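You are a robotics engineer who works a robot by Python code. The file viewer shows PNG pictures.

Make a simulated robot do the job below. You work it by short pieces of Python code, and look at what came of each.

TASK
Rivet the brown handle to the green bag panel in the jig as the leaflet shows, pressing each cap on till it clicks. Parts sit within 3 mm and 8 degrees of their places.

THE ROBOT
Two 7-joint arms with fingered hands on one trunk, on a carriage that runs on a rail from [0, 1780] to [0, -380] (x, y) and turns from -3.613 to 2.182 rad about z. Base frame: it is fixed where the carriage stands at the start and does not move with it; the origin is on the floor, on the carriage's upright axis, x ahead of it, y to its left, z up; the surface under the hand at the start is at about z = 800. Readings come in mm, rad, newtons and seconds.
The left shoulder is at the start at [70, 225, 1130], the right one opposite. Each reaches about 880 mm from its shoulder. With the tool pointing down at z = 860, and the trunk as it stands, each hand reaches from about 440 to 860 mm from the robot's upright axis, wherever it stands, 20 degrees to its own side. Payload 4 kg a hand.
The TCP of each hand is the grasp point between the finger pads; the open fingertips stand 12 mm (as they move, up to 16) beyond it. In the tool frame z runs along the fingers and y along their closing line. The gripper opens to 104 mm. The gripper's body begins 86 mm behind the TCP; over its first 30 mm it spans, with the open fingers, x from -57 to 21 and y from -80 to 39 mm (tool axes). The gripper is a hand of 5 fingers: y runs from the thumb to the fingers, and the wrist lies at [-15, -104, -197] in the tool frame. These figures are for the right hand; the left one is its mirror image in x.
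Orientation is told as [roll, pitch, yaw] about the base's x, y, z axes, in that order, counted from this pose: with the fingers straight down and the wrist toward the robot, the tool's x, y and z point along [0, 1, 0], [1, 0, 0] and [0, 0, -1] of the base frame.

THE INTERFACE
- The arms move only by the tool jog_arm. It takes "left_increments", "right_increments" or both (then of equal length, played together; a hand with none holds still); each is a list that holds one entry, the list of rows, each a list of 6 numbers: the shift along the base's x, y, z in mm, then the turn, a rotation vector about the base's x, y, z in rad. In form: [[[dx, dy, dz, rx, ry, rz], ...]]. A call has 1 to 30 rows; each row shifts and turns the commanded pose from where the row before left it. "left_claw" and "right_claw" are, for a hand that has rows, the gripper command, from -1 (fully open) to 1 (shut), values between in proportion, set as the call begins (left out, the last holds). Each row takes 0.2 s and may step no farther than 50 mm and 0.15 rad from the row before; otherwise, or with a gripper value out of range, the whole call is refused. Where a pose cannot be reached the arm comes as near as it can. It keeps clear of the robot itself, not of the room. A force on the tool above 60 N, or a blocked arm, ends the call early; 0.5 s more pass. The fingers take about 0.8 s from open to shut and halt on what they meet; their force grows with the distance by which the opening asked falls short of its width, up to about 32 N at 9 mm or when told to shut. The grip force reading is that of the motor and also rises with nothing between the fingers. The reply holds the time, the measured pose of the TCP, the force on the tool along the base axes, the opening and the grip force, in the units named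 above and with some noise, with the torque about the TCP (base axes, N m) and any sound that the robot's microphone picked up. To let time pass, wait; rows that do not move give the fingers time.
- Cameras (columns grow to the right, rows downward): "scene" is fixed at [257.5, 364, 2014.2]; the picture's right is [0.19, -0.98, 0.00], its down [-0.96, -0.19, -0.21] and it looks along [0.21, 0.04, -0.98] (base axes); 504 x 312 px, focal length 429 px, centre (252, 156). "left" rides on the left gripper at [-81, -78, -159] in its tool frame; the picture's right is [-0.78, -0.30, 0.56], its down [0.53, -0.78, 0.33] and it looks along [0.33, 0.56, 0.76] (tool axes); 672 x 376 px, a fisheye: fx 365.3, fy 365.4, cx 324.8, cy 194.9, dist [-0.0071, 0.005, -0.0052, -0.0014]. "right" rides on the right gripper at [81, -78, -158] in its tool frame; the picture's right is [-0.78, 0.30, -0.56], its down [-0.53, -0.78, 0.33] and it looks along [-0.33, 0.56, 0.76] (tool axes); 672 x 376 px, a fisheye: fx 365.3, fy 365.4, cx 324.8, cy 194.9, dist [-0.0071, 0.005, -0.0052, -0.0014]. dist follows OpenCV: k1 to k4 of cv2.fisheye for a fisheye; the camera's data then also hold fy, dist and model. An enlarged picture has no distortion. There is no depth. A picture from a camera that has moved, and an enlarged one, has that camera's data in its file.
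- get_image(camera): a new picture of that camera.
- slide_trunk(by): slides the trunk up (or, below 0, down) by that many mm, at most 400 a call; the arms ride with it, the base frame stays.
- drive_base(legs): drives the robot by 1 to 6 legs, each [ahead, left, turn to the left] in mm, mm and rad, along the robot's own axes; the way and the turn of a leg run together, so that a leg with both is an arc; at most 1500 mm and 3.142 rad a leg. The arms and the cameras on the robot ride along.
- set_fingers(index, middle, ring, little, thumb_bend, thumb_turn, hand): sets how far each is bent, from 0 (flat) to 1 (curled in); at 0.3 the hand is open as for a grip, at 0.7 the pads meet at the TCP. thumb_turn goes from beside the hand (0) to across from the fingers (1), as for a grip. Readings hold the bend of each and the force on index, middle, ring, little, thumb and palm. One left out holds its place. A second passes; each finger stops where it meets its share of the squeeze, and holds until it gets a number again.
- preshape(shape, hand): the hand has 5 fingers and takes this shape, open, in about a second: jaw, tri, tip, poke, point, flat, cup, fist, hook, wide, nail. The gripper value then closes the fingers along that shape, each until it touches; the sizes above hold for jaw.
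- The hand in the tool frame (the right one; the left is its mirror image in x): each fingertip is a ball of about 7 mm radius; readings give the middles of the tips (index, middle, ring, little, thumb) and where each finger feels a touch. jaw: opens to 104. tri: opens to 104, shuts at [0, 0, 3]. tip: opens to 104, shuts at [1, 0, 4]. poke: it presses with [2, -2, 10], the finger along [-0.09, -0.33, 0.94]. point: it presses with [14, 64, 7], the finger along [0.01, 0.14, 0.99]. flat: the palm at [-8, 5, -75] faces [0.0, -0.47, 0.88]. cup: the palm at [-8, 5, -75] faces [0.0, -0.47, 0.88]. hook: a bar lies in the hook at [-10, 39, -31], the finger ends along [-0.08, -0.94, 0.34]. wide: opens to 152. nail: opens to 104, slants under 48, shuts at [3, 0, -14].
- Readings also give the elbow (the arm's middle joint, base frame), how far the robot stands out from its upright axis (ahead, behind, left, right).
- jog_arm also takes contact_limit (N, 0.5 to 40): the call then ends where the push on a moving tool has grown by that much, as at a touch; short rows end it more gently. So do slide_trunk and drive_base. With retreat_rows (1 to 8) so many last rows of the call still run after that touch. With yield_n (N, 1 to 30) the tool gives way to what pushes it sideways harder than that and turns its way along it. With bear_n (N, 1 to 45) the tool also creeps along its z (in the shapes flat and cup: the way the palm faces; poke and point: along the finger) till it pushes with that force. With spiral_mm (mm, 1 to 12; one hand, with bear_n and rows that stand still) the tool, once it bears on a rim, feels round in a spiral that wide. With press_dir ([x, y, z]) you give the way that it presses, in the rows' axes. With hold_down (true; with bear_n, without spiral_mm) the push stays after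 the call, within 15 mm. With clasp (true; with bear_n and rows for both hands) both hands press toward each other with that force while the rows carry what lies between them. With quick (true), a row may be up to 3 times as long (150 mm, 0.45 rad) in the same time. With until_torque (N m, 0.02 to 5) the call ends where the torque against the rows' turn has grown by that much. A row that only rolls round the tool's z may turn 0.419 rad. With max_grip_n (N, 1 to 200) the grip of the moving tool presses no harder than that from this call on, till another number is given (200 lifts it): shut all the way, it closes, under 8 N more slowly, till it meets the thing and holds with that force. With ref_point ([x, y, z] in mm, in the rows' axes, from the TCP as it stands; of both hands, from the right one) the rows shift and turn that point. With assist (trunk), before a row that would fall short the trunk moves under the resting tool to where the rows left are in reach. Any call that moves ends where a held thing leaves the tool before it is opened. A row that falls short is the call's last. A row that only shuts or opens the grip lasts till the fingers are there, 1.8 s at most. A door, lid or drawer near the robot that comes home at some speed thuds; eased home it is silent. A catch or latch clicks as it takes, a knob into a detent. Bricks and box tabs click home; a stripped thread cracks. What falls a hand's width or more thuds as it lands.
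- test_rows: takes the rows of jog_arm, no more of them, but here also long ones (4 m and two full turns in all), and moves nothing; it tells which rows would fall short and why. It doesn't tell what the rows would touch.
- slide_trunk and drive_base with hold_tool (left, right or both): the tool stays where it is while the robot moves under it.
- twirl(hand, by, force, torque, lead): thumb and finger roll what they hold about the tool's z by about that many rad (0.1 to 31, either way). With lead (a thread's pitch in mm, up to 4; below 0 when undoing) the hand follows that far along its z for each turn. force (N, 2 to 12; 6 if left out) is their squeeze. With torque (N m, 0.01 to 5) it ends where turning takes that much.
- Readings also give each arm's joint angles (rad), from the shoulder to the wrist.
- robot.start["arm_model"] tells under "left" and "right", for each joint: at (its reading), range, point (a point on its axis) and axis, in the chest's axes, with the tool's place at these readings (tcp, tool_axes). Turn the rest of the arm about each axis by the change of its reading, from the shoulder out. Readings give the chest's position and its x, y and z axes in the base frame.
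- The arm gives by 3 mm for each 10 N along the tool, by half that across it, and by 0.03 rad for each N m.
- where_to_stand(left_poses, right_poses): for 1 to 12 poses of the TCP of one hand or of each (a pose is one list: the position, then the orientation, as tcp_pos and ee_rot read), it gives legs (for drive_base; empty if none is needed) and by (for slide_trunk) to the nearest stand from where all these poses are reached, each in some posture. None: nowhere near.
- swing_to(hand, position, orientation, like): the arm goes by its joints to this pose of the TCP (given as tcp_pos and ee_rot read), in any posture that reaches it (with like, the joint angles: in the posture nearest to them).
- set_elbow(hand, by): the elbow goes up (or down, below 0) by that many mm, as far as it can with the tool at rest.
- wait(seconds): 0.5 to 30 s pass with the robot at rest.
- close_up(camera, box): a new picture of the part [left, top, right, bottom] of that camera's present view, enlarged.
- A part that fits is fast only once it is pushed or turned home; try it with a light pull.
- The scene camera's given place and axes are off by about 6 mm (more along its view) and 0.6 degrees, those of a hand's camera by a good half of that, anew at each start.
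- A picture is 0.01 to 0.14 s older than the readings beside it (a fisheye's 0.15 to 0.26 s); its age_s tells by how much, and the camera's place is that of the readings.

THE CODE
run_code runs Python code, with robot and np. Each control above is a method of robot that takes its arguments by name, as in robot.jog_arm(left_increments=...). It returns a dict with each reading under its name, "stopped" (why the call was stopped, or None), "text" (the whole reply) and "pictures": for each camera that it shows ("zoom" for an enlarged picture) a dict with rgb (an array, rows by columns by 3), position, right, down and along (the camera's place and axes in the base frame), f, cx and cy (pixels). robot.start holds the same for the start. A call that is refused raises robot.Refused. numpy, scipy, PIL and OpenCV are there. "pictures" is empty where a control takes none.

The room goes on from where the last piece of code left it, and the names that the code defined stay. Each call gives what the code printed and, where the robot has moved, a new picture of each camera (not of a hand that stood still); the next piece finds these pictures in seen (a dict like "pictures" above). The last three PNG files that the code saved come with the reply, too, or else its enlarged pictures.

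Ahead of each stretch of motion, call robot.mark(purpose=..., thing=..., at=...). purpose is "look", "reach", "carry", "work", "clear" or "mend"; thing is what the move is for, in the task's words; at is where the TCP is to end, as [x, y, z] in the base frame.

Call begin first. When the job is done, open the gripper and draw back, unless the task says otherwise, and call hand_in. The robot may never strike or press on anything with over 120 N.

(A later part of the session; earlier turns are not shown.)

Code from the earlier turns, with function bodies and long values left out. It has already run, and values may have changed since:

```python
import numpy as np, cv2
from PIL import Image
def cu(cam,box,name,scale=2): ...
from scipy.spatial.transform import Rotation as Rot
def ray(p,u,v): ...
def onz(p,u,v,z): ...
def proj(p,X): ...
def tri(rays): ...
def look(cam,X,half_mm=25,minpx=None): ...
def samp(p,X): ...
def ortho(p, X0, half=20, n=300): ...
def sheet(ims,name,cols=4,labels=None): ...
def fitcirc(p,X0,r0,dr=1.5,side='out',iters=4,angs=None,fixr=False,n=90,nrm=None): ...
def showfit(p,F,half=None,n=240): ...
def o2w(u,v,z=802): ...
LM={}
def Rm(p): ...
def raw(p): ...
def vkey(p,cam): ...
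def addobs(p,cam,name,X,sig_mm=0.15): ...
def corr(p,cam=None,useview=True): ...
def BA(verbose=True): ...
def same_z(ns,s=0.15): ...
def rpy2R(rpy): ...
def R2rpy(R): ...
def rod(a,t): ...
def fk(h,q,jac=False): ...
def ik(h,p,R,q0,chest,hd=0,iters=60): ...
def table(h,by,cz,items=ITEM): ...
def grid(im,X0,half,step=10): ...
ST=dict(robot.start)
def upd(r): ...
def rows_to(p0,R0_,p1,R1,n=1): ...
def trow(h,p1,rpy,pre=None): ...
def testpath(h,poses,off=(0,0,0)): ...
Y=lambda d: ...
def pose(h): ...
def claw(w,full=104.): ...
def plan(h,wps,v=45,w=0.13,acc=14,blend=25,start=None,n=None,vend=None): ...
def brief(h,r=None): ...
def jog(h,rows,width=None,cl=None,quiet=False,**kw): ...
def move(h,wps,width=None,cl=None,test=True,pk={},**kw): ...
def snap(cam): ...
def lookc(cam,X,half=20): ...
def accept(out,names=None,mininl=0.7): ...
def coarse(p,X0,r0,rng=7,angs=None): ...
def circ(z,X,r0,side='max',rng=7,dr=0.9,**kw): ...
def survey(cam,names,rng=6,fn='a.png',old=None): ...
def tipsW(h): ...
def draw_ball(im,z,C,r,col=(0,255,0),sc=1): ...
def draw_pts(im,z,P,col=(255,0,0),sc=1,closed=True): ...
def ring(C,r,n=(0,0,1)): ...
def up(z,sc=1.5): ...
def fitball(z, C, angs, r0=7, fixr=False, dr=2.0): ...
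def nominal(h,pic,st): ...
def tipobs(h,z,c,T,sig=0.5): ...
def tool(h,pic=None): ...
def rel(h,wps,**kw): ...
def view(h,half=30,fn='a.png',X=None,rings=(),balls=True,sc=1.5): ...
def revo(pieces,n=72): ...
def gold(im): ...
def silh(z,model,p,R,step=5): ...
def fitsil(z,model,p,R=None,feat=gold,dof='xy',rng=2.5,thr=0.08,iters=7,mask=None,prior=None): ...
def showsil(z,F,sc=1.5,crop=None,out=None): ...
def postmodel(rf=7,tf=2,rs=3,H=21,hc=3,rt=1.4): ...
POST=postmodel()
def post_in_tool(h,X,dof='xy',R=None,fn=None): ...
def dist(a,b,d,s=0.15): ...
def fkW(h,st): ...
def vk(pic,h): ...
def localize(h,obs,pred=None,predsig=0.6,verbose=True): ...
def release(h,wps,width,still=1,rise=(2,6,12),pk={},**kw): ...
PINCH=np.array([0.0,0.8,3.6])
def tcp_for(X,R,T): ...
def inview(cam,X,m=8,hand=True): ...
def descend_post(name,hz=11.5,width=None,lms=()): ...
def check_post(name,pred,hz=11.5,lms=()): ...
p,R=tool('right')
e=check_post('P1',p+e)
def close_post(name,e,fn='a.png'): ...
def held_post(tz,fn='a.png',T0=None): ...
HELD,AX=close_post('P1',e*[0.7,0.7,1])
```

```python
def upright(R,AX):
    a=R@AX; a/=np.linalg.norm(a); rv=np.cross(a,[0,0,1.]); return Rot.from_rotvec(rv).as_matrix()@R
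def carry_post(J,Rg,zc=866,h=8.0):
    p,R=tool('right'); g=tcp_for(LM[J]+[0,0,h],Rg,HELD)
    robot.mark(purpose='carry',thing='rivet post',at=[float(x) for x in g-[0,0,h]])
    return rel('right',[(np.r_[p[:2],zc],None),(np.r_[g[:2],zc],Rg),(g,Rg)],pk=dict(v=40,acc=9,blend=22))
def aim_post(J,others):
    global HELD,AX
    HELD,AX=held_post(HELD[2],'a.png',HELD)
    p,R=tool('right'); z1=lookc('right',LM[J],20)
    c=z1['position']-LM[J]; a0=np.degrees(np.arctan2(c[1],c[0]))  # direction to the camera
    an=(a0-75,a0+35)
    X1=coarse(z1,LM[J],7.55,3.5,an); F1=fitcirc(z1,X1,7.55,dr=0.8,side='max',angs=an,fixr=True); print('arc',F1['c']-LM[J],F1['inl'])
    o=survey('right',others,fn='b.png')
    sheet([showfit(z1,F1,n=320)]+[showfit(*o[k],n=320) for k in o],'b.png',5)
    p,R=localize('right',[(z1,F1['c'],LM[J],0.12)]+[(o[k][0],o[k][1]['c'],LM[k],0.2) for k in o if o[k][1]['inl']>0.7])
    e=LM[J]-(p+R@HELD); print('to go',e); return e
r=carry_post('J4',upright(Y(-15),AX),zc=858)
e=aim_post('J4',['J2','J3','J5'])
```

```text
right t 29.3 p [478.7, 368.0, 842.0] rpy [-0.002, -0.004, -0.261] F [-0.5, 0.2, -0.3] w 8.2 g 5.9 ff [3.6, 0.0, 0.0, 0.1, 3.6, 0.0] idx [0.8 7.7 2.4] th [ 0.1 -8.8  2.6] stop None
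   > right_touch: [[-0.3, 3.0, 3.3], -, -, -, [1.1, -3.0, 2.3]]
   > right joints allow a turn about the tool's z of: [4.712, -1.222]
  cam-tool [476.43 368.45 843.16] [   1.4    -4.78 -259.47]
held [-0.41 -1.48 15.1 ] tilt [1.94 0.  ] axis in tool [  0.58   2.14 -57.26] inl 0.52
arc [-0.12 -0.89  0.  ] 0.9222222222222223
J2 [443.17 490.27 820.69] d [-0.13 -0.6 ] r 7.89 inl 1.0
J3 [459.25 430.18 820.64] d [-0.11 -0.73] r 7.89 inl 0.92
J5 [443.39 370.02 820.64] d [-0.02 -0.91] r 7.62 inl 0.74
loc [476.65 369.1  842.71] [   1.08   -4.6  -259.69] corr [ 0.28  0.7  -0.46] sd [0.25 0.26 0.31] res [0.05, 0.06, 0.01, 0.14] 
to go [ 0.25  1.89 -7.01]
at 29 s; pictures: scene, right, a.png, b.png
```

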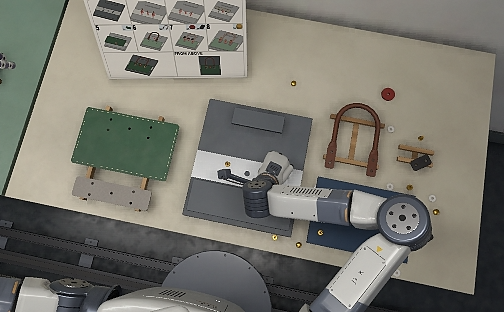

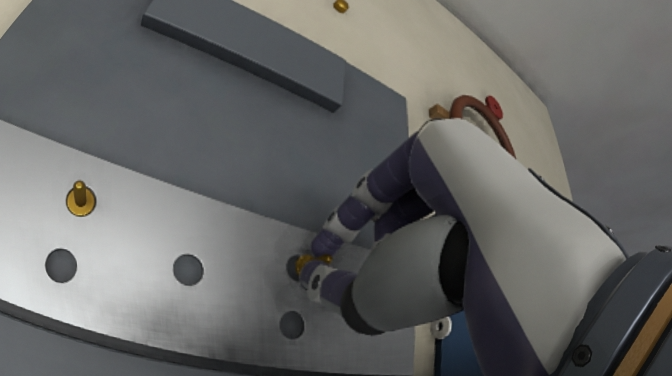

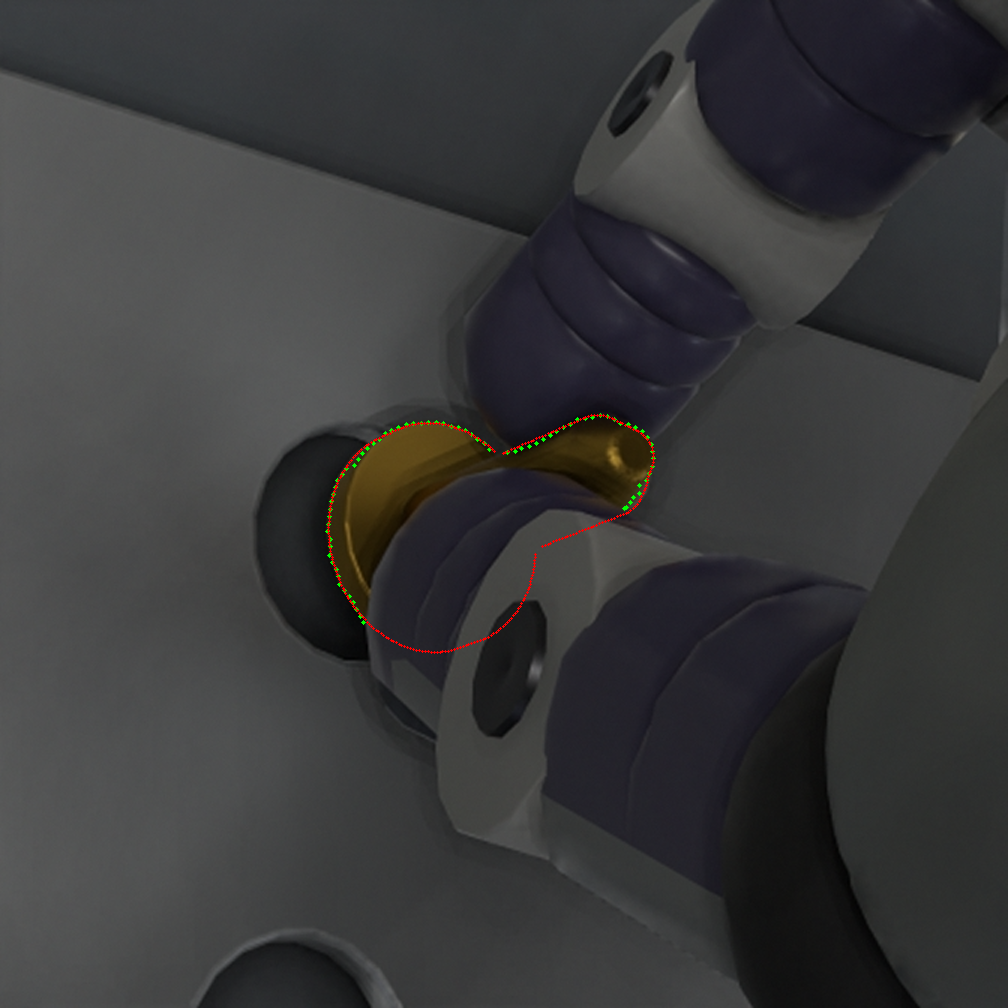

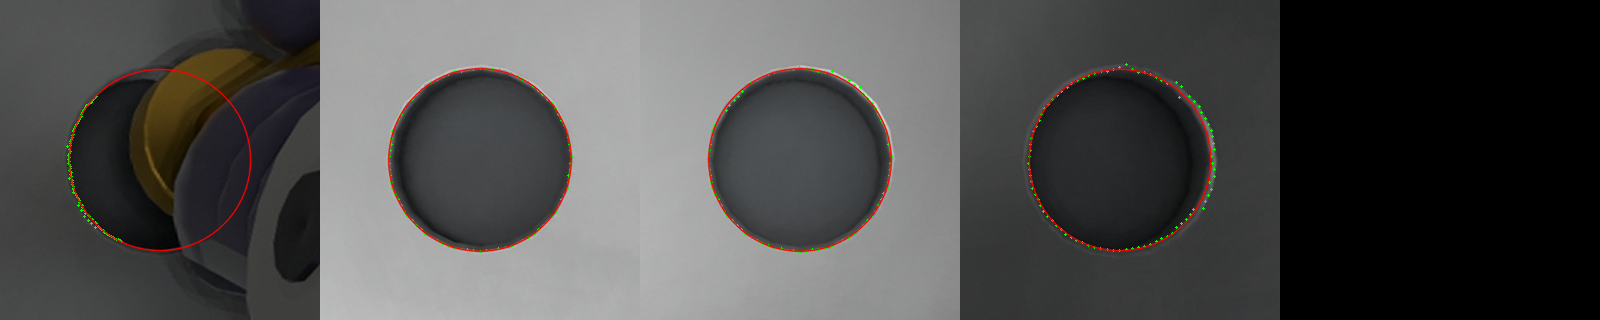

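```python
def settle(h='right',t=0.5):
    r=upd(robot.wait(seconds=t)); snap(h); return r
r=settle(); brief('right',r); print(tool('right')[0])
e=aim_post('J4',['J2','J3','J5'])
```

```text
right t 29.8 p [478.7, 368.0, 842.0] rpy [0.0, -0.004, -0.261] F [0.4, 0.1, -0.3] w 8.2 g 5.8 ff [3.7, 0.0, 0.0, 0.0, 3.6, 0.0] idx [0.8 7.7 2.4] th [ 0.1 -8.8  2.6] stop None
   > left_mean force: [0.05, 0.04, 0.06]
   > right_mean force: [-0.15, -0.19, -0.03]
   > right_touch: [[0.3, 2.7, 2.2], -, -, -, [0.0, -3.5, 2.4]]
[476.45 368.48 843.15]
held [-0.37 -1.5  15.1 ] tilt [ 2.01 -0.17] axis in tool [  0.44   2.25 -57.25] inl 0.52
arc [-0.65 -1.11  0.  ] 0.9111111111111111
J2 [442.6  490.14 820.69] d [-0.7  -0.73] r 7.9 inl 1.0
J3 [458.69 430.   820.64] d [-0.67 -0.91] r 7.9 inl 0.92
J5 [442.82 369.76 820.64] d [-0.58 -1.17] r 7.65 inl 0.74
loc [477.24 369.29 842.59] [   1.03   -4.61 -259.21] corr [ 0.83  0.88 -0.59] sd [0.25 0.26 0.31] res [0.04, 0.02, 0.02, 0.14] 
to go [-0.34  1.65 -6.89]
at 30 s; pictures: scene, a.png, b.png
```

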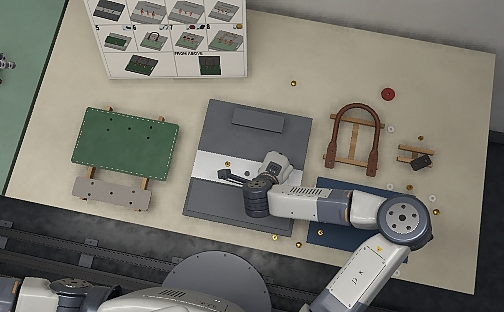

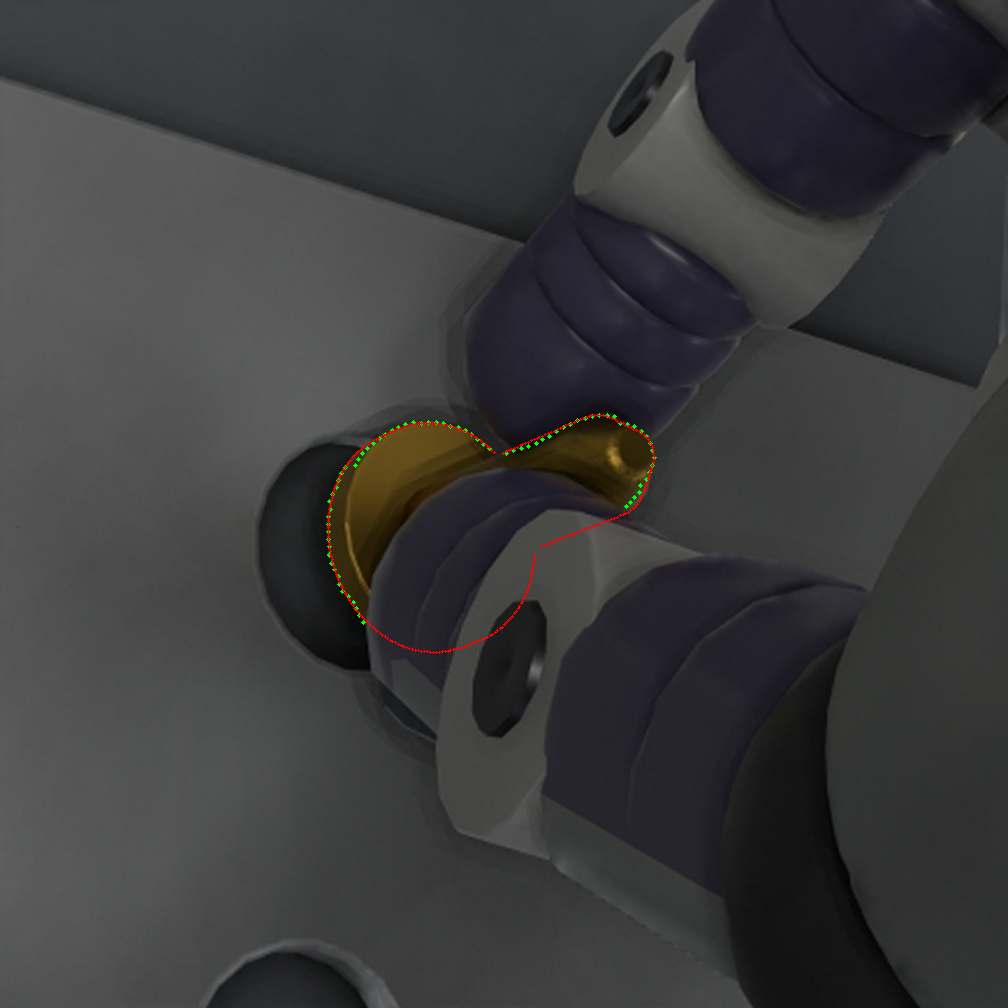

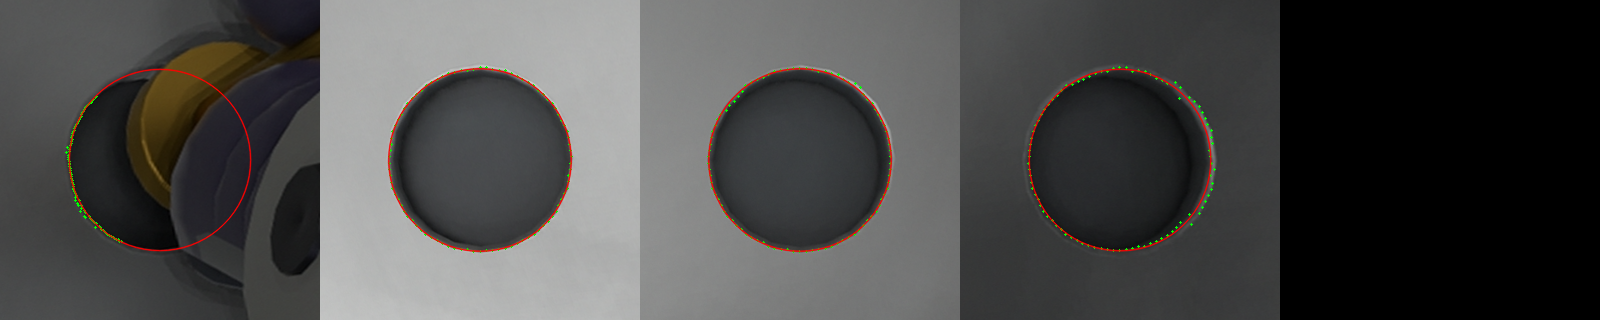

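```python
def rel(h,wps,**kw):
    pk=dict(kw.pop('pk',{})); pk['start']=tool(h)
    r=move(h,wps,pk=pk,**kw); settle(h); p,R=tool(h); print('  cam-tool',p,R2rpy(R)*1000)
    return r
def release(h,wps,width,still=1,rise=(2,6,12),pk={},**kw):
    p,R=tool(h); rows=[[0]*6]*still+[[0,0,d,0,0,0] for d in rise]
    pk=dict(pk); pk['start']=(p+[0,0,sum(rise)],R)
    rows=rows+plan(h,wps,**pk); assert len(rows)<=30,len(rows)
    t=robot.test_rows(**{h+'_increments':[rows]})['text']
    if not t.startswith('every row'): print(t); raise RuntimeError('reach')
    r=jog(h,rows,width=width,**kw); settle(h); p,R=tool(h); print('  cam-tool',p,R2rpy(R)*1000); return r
def insert_post(J,e,others,extra=0.3):
    p,R=tool('right'); dz=e[2]-extra
    rows=[[e[0],e[1],dz*0.2,0,0,0]]+[[0,0,dz*f,0,0,0] for f in(0.2,0.2,0.17,0.13,0.1)]
    r=jog('right',rows,contact_limit=2); snap('right')
    z=view('right',half=20,fn='a.png',balls=False,rings=[])
    o=survey('right',others,fn='b.png')
    p,R=localize('right',[(o[k][0],o[k][1]['c'],LM[k],0.2) for k in o if o[k][1]['inl']>0.7],p+e-[0,0,extra])
    print('flange - pocket',p+R@HELD-LM[J])
insert_post('J4',e,['J2','J3','J5'])
```

```text
right t 31.4 p [476.0, 369.8, 836.4] rpy [0.0, -0.004, -0.261] F [-1.5, -0.1, 1.5] w 8.2 g 6.0 ff [3.6, 0.1, 0.0, 0.1, 4.0, 0.0] idx [0.8 7.7 2.4] th [ 0.1 -8.8  2.6] stop None
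   > right_touch: [[-0.7, 2.8, 3.1], -, -, -, [-0.3, -3.6, 1.8]]
   > right joints allow a turn about the tool's z of: [4.712, -1.222]
J2 [443.56 490.1  820.69] d [ 0.26 -0.78] r 7.84 inl 1.0
J3 [459.5  430.48 820.64] d [ 0.13 -0.43] r 7.83 inl 0.9
J5 [443.7  370.76 820.64] d [ 0.29 -0.18] r 7.56 inl 0.72
loc [476.86 372.   836.13] [   1.54   -5.69 -261.1 ] corr [-0.36  0.65  0.3 ] sd [0.25 0.25 0.33] res [0.24, 0.09, 0.08] vs pred [-0.05  1.05  0.73]
flange - pocket [-0.03  1.06  0.43]
at 31 s; pictures: scene, right, a.png, b.png
```

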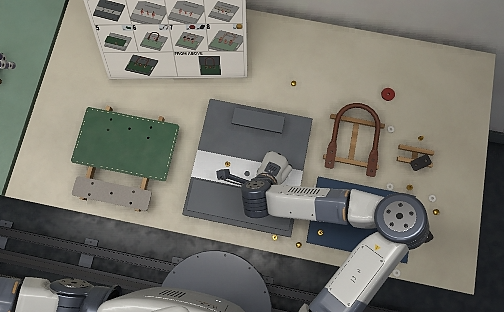

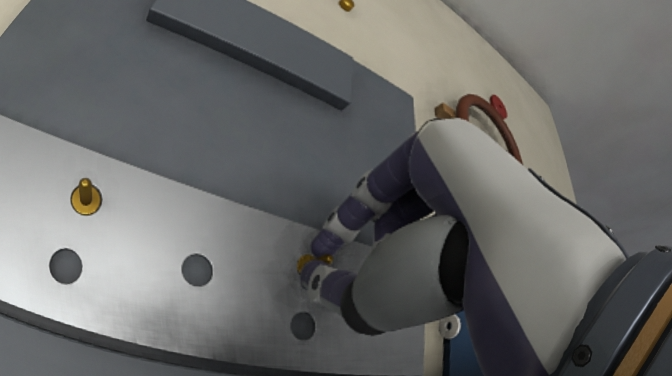

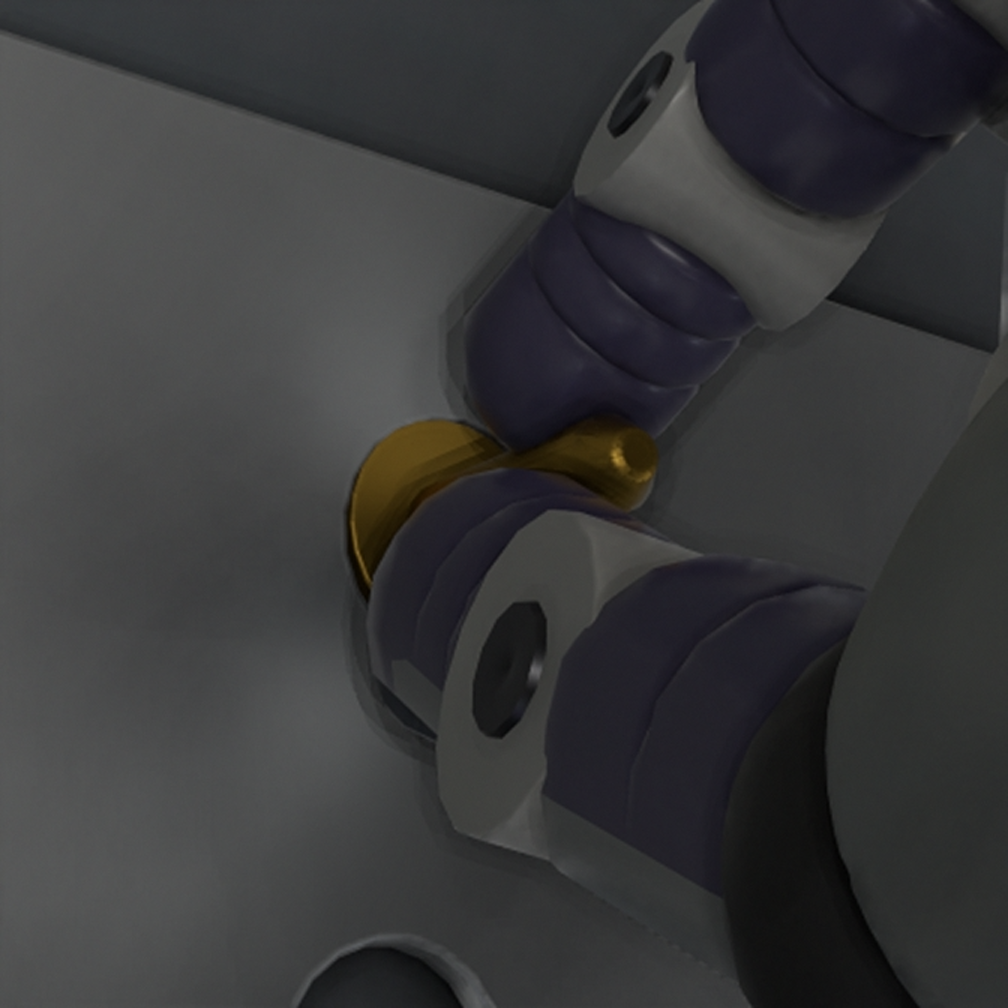

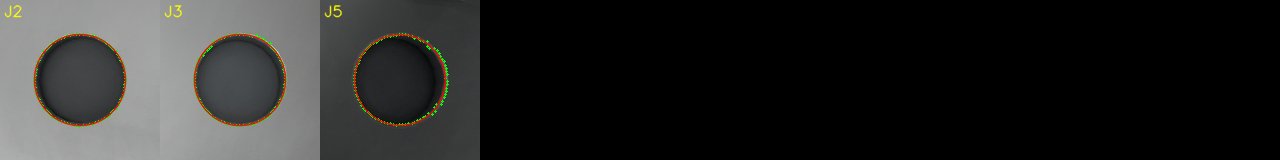

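```python
T,ax=held_post(HELD[2],'a.png',HELD); p,R=tool('right'); print(p+R@T-LM['J4'])
z=lookc('right',LM['J1'],20); F=fitsil(z,POST,LM['J1'],dof='xy'); print(F['p']-LM['J1'],F['inl']); Image.fromarray(up(z)).save('b.png')
```

```text
held [-1.47 -0.69 15.1 ] tilt [0.64 2.76] axis in tool [  2.92   0.23 -57.22] inl 0.39
[ 0.47 -0.21  0.43]
[-0.09 -0.04  0.  ] 0.62
at 31 s; pictures: a.png, b.png
```

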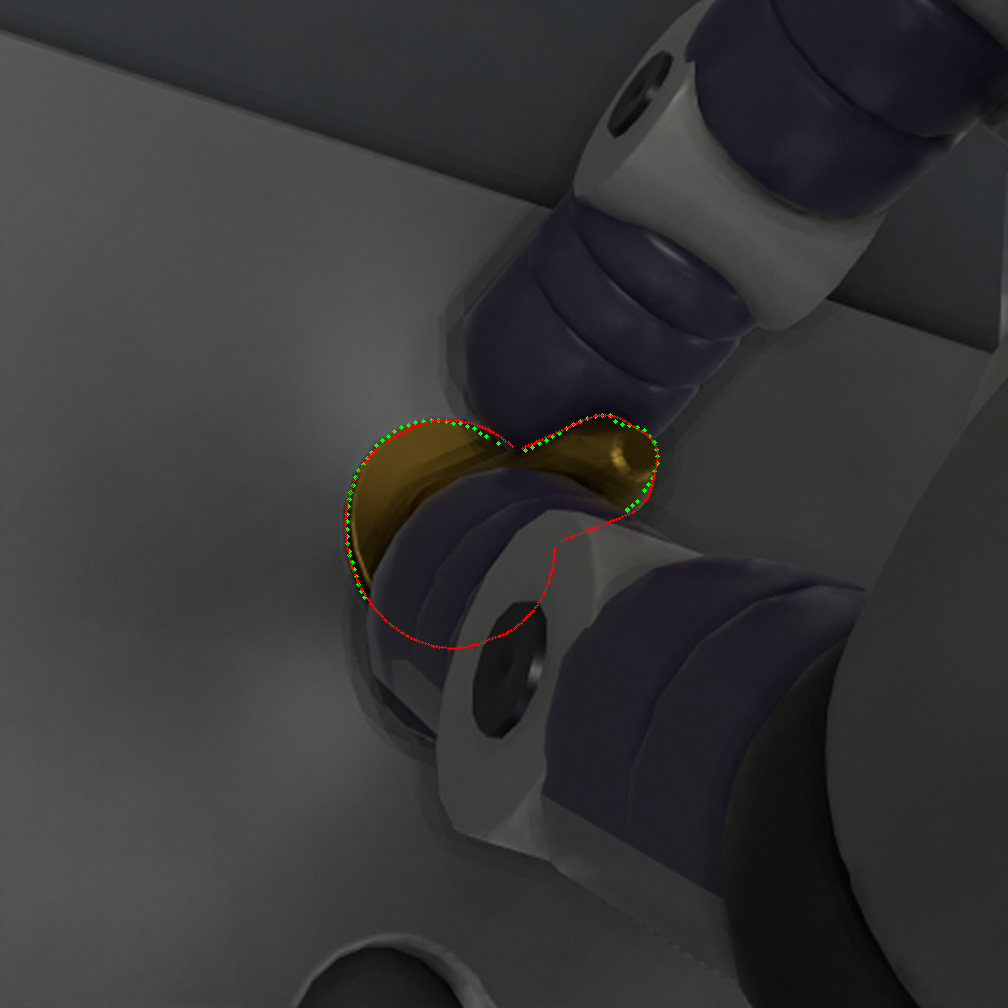

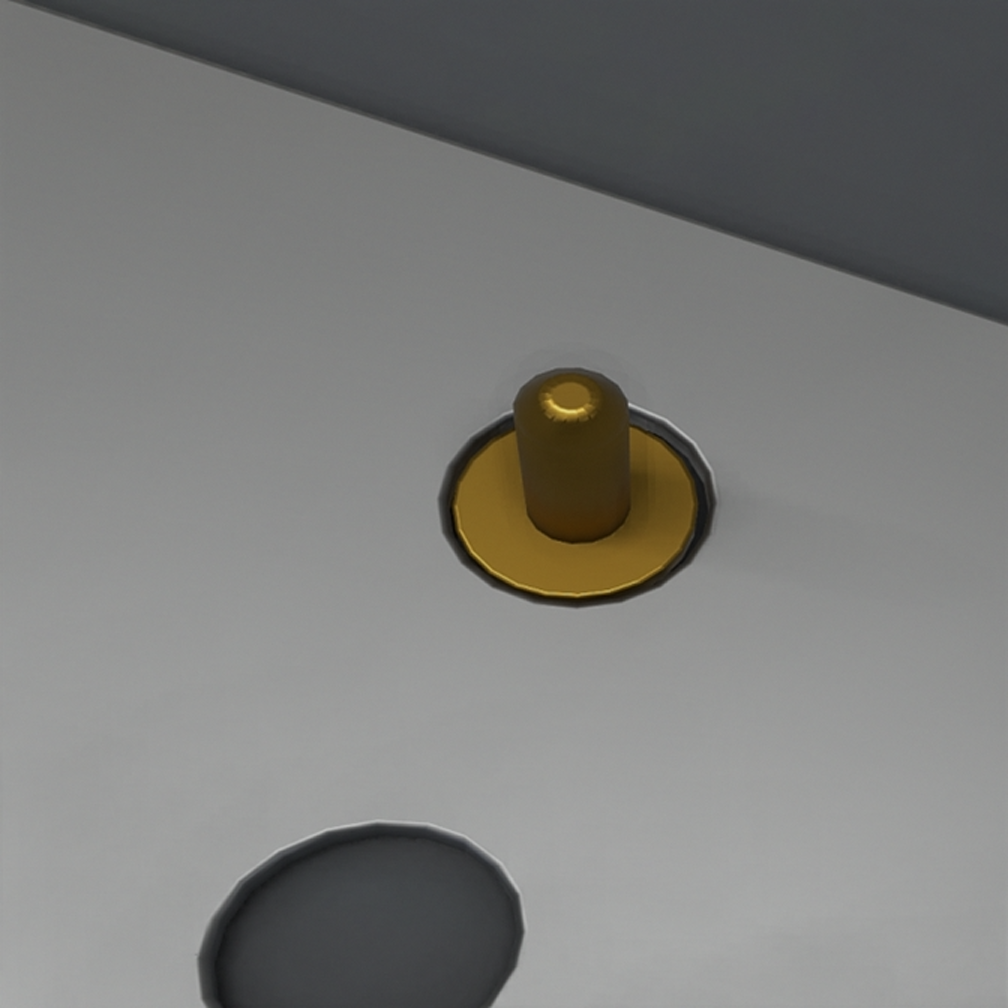

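```python
PINCH=np.array([0.0,0.3,3.4])
def goto_post(name,yaw,hz=11.5,zc=885,width=19,last=0,via=[]):
    Rg=Y(yaw); g=tcp_for(LM[name]+[0,0,hz],Rg,PINCH); p,R=tool('right')
    robot.mark(purpose='reach',thing='rivet post',at=[float(x) for x in g])
    r=release('right',[(np.r_[p[:2],zc],None)]+via+[(np.r_[g[:2],zc],Rg),(g+[0,0,last],Rg)],width,pk=dict(v=46,acc=11,blend=28))
goto_post('P2',-45)
e=check_post('P2',None,lms=['W1'])
```

```text
right t 36.4 p [666.4, -45.5, 817.0] rpy [0.001, -0.002, -0.789] F [0.3, 0.0, 0.5] w 17.8 g 0.2 ff [0.1, 0.0, 0.0, 0.0, 0.0, 0.0] idx [ 1.1 17.5  3.5] th [  0.6 -16.7   3.3] stop None
   > right joints allow a turn about the tool's z of: [1.047, -0.698]
  cam-tool [666.29 -44.4  817.91] [  -0.38    0.22 -787.08]
post [666.57 -43.85 803.44] in tool [ 0.59 -0.19 14.48] tilt [0. 0.] inl 0.75 med 0.06
W1 [677.57  44.66 803.02] d [0.23 0.38] r 9.98 inl 1.0
loc [666.24 -44.81 817.66] [   0.6    -0.87 -786.82] corr [-0.31 -0.4  -0.26] sd [0.25 0.29 0.4 ] res [0.04, 0.16] 
pinch error [0.11 0.92 0.68] in tool [ 0.73 -0.57 -0.68]
at 37 s; pictures: scene, right, a.png, b.png
```

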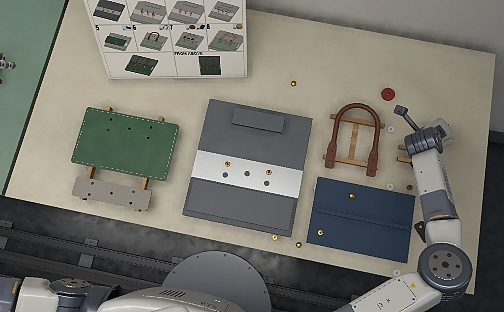

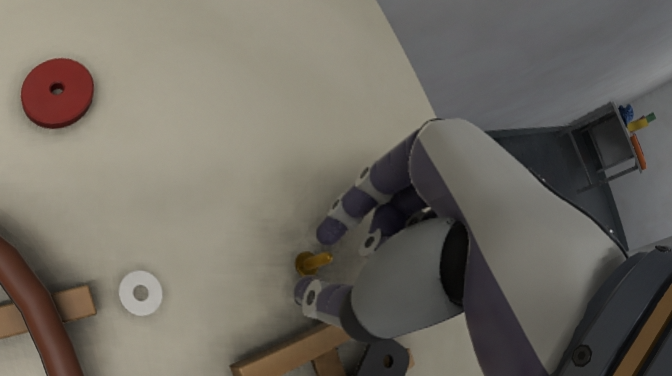

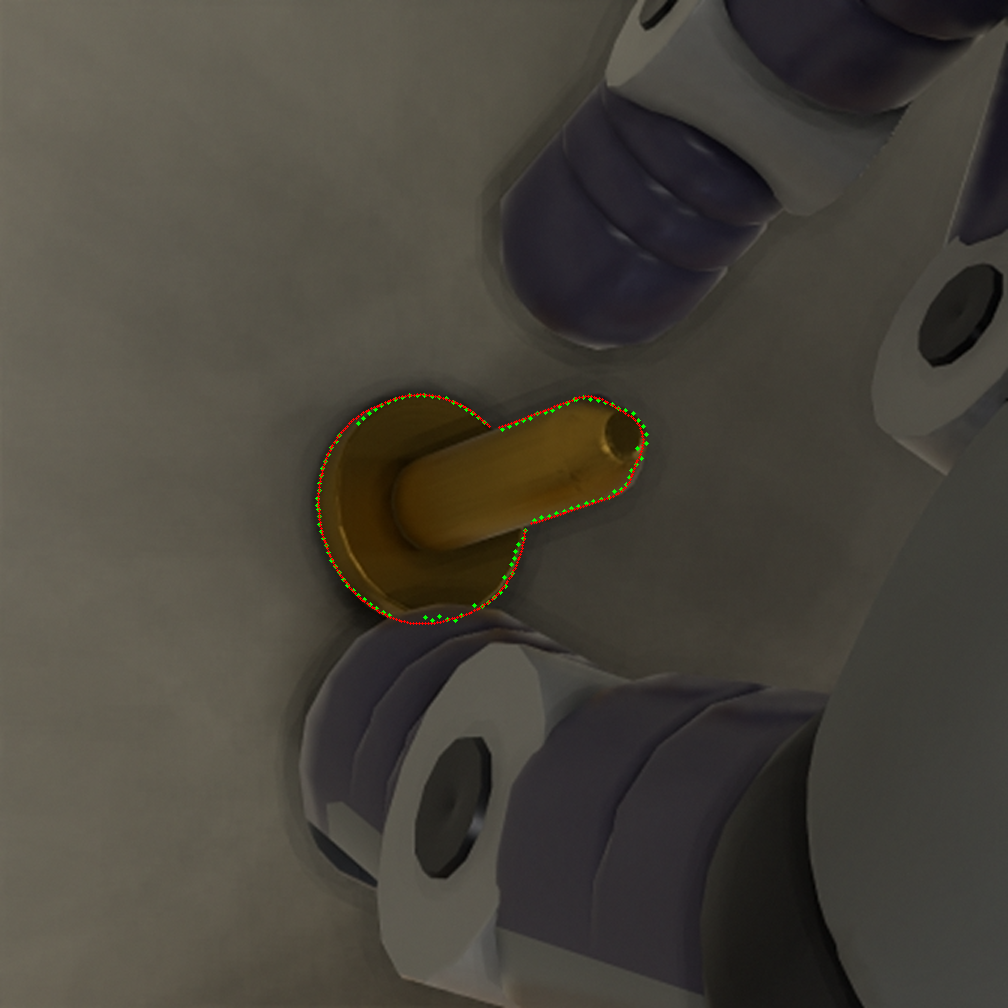

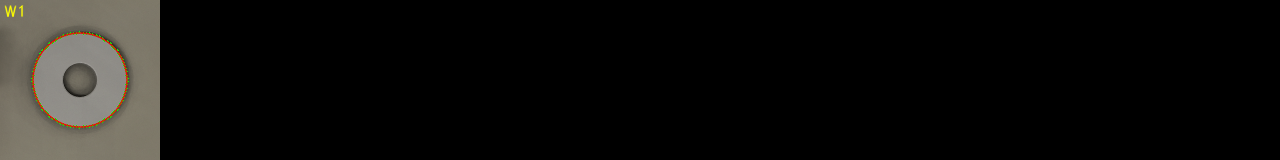

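```python
ZD=[lookc('right',[777,71,808],30)]
Image.fromarray(up(ZD[0])).save('c.png')
HELD,AX=close_post('P2',e*[1,1,0],fn='d.png')
if ST['right_finger forces'][0]>2 and abs(HELD[0])<3:
    r=carry_post('J3',upright(Y(-30),AX),zc=880)
    e=aim_post('J3',['J2','J5'])
```

```text
right t 38.5 p [667.3, -45.6, 817.9] rpy [0.001, -0.002, -0.789] F [0.0, 0.0, -0.2] w 0.0 g 3.2 ff [3.2, 0.0, 0.0, 0.0, 3.5, 0.0] idx [0.9 7.9 4.1] th [ 0.  -8.2  3. ] stop None
   > left_mean force: [0.18, -0.13, -0.17]
   > right_mean force: [0.08, 0.25, 0.17]
   > right_touch: [[-1.3, 4.0, 3.4], -, -, -, [-0.5, -2.2, 3.8]]
   > right joints allow a turn about the tool's z of: [1.047, -0.698]
held [-1.77 -0.09 14.22] tilt [ 3.2  -3.92] axis in tool [ -0.49   5.05 -57.08] inl 0.38
right t 42.9 p [458.9, 431.6, 841.9] rpy [-0.012, -0.09, -0.527] F [-0.3, 0.0, -0.5] w 2.4 g 2.8 ff [3.3, 0.1, 0.0, 0.0, 3.4, 0.0] idx [0.4 8.1 4.5] th [ 0.  -8.2  3. ] stop None
   > right_touch: [[-0.8, 2.5, 3.7], -, -, -, [-1.0, -1.9, 3.2]]
   > right joints allow a turn about the tool's z of: [4.363, -1.745]
  cam-tool [460.21 432.85 841.47] [  -9.5   -89.1  -527.13]
held [-1.92 -0.32 14.22] tilt [-0.72 -0.17] axis in tool [ -1.05   4.56 -57.11] inl 0.43
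arc [0.84 0.67 0.  ] 1.0
J2 [444.23 491.43 820.69] d [0.93 0.56] r 7.85 inl 0.92
loc [459.28 432.44 841.83] [ -10.91  -89.64 -527.03] corr [-0.88 -0.19  0.19] sd [0.28 0.34 0.5 ] res [0.01, 0.05] 
to go [ 0.31  0.75 -7.01]
at 43 s; pictures: scene, right, d.png, a.png, b.png
```

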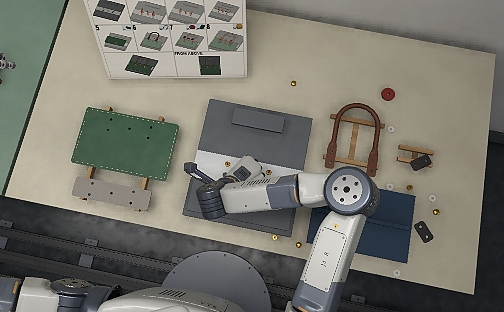

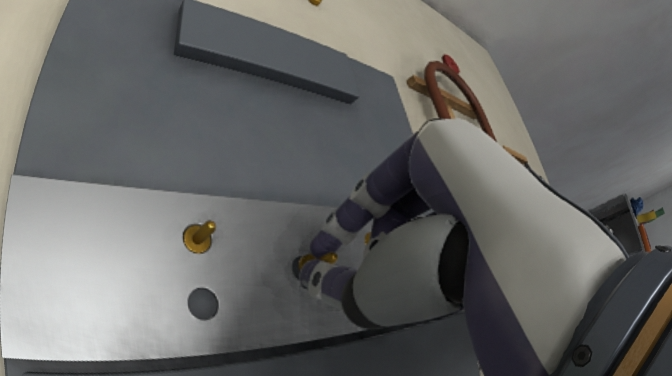

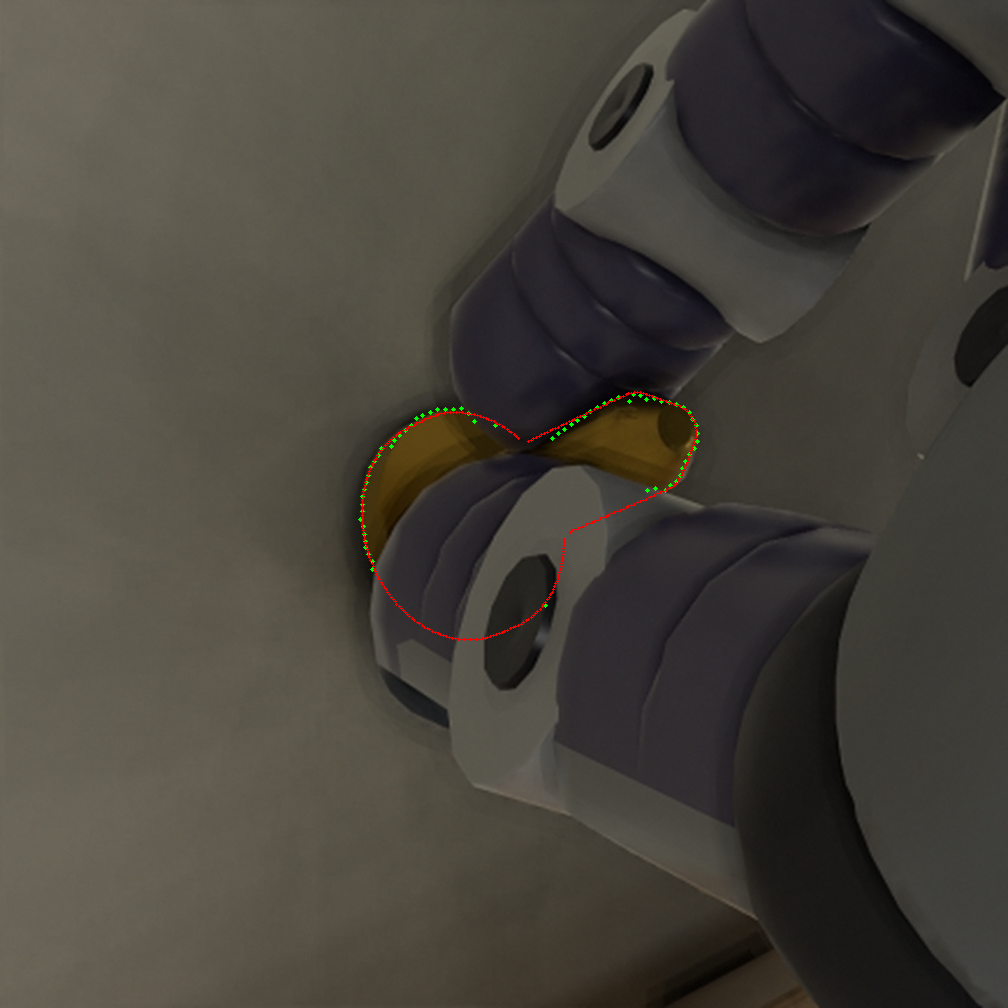

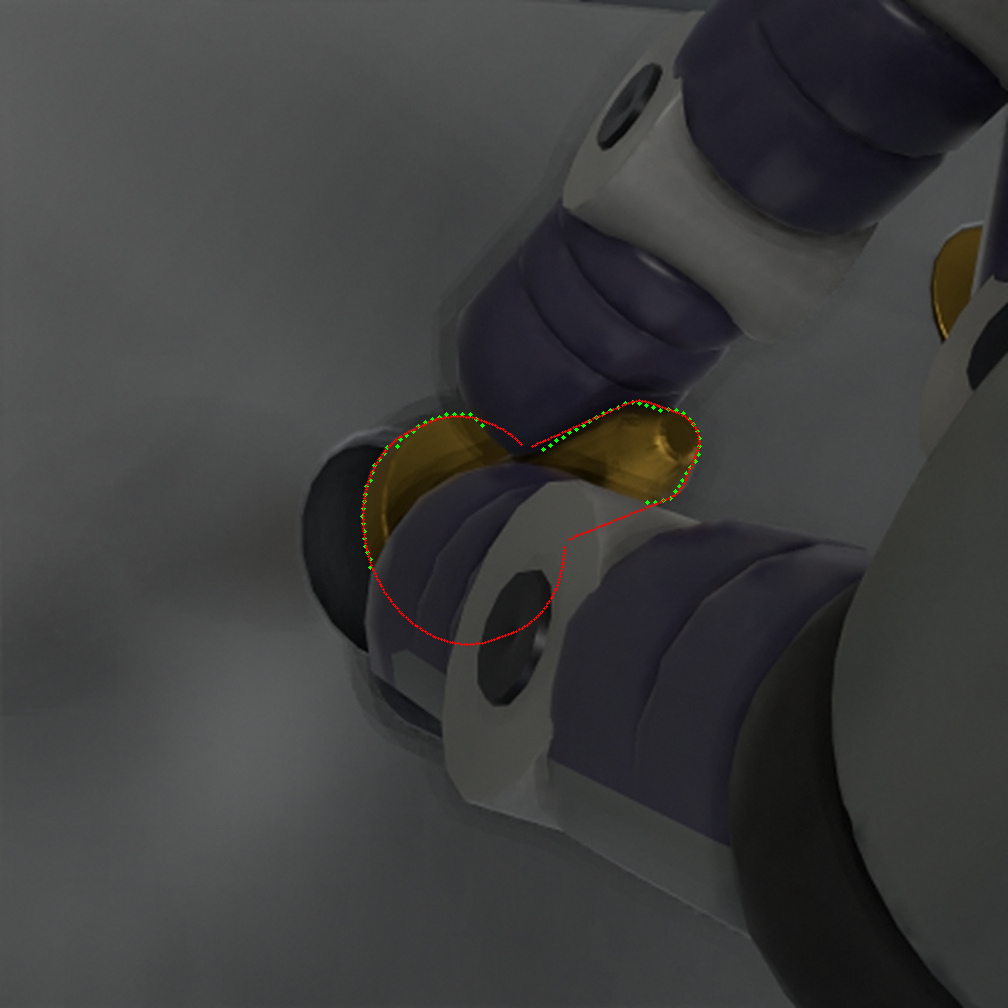

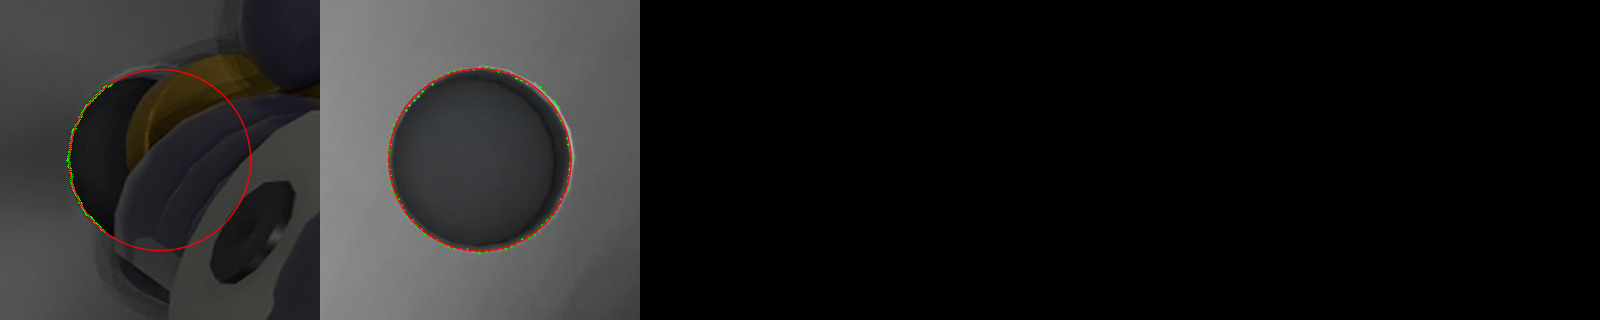

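```python
insert_post('J3',e*[0.8,0.7,1],['J2'],extra=0.6)
```

```text
right t 44.8 p [459.7, 432.7, 834.9] rpy [-0.012, -0.09, -0.527] F [0.5, -0.6, 0.1] w 2.4 g 3.1 ff [3.3, 0.0, 0.0, 0.1, 3.5, 0.0] idx [0.4 8.1 4.5] th [ 0.  -8.2  3. ] stop None
   > right_touch: [[-1.1, 2.5, 3.8], -, -, -, [-0.9, -2.1, 2.9]]
   > right joints allow a turn about the tool's z of: [4.363, -1.745]
J2 [443.53 490.9  820.69] d [0.24 0.02] r 7.85 inl 0.96
loc [459.34 432.91 834.51] [ -11.37  -90.49 -525.92] corr [-0.23 -0.13 -0.05] sd [0.29 0.3  0.47] res [0.05] vs pred [-0.19 -0.05  0.3 ]
flange - pocket [-0.24 -0.29 -0.3 ]
at 45 s; pictures: scene, right, a.png, b.png
```

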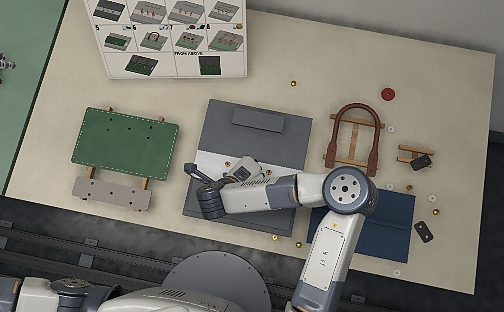

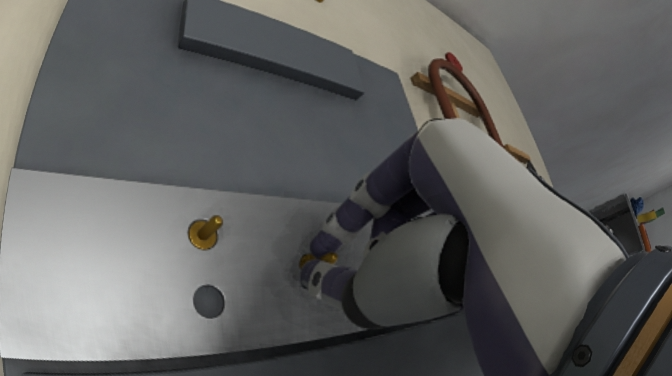

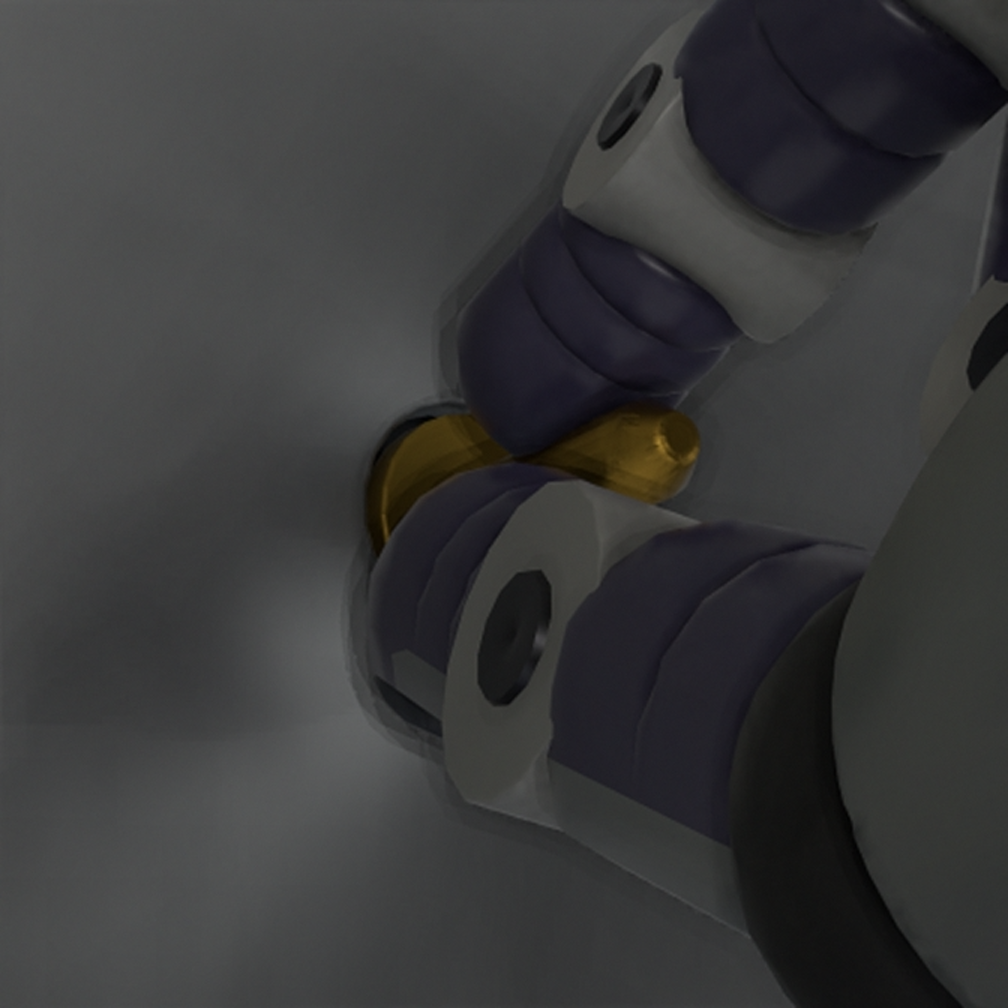

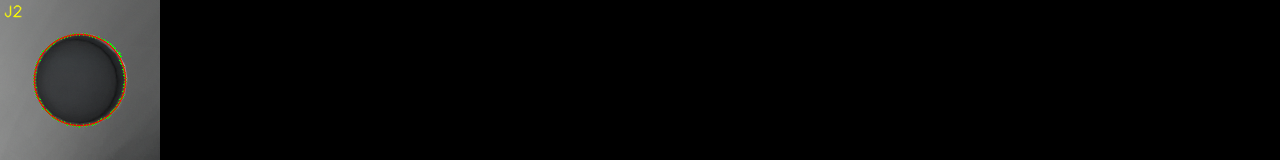

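```python
r=jog('right',[[0.1,0.1,-0.6,0,0,0],[0,0,-0.5,0,0,0]],contact_limit=1.5); snap('right')
z=view('right',half=20,fn='c.png',balls=False)
PINCH=np.array([-0.4,0.3,3.4])
goto_post('P4',-82,zc=880)
e=check_post('P4',None,lms=[])
```

```text
right t 45.4 p [459.8, 431.6, 834.3] rpy [-0.01, -0.09, -0.527] F [0.7, 0.0, 0.2] w 2.4 g 3.3 ff [3.4, 0.0, 0.0, 0.0, 3.5, 0.0] idx [0.4 8.1 4.5] th [ 0.  -8.2  3. ] stop None
   > right_touch: [[-1.3, 2.6, 4.5], -, -, -, [-1.4, -2.4, 3.2]]
   > right joints allow a turn about the tool's z of: [4.363, -1.745]
right t 50.2 p [339.4, 200.0, 825.5] rpy [0.0, -0.002, -1.423] F [0.0, 0.3, 0.7] w 18.9 g 0.2 ff [0.1, 0.0, 0.0, 0.0, 0.0, 0.0] idx [-0.5 16.1  3.7] th [ -0.4 -17.3   3.3] stop None
   > right joints allow a turn about the tool's z of: [4.014, -0.175]
  cam-tool [340.59 200.05 826.01] [   -0.08    -1.27 -1422.39]
post [340.23 197.98 811.23] in tool [-0.65  1.98 14.78] tilt [0. 0.] inl 0.78 med 0.07
loc [339.46 200.2  826.26] [   -1.54    -1.88 -1422.7 ] corr [-0.89  0.26  0.09] sd [0.36 0.41 0.63] res [0.01] 
pinch error [-0.12 -1.86 -0.13] in tool [-0.39  1.82  0.13]
at 51 s; pictures: scene, right, c.png, a.png
```

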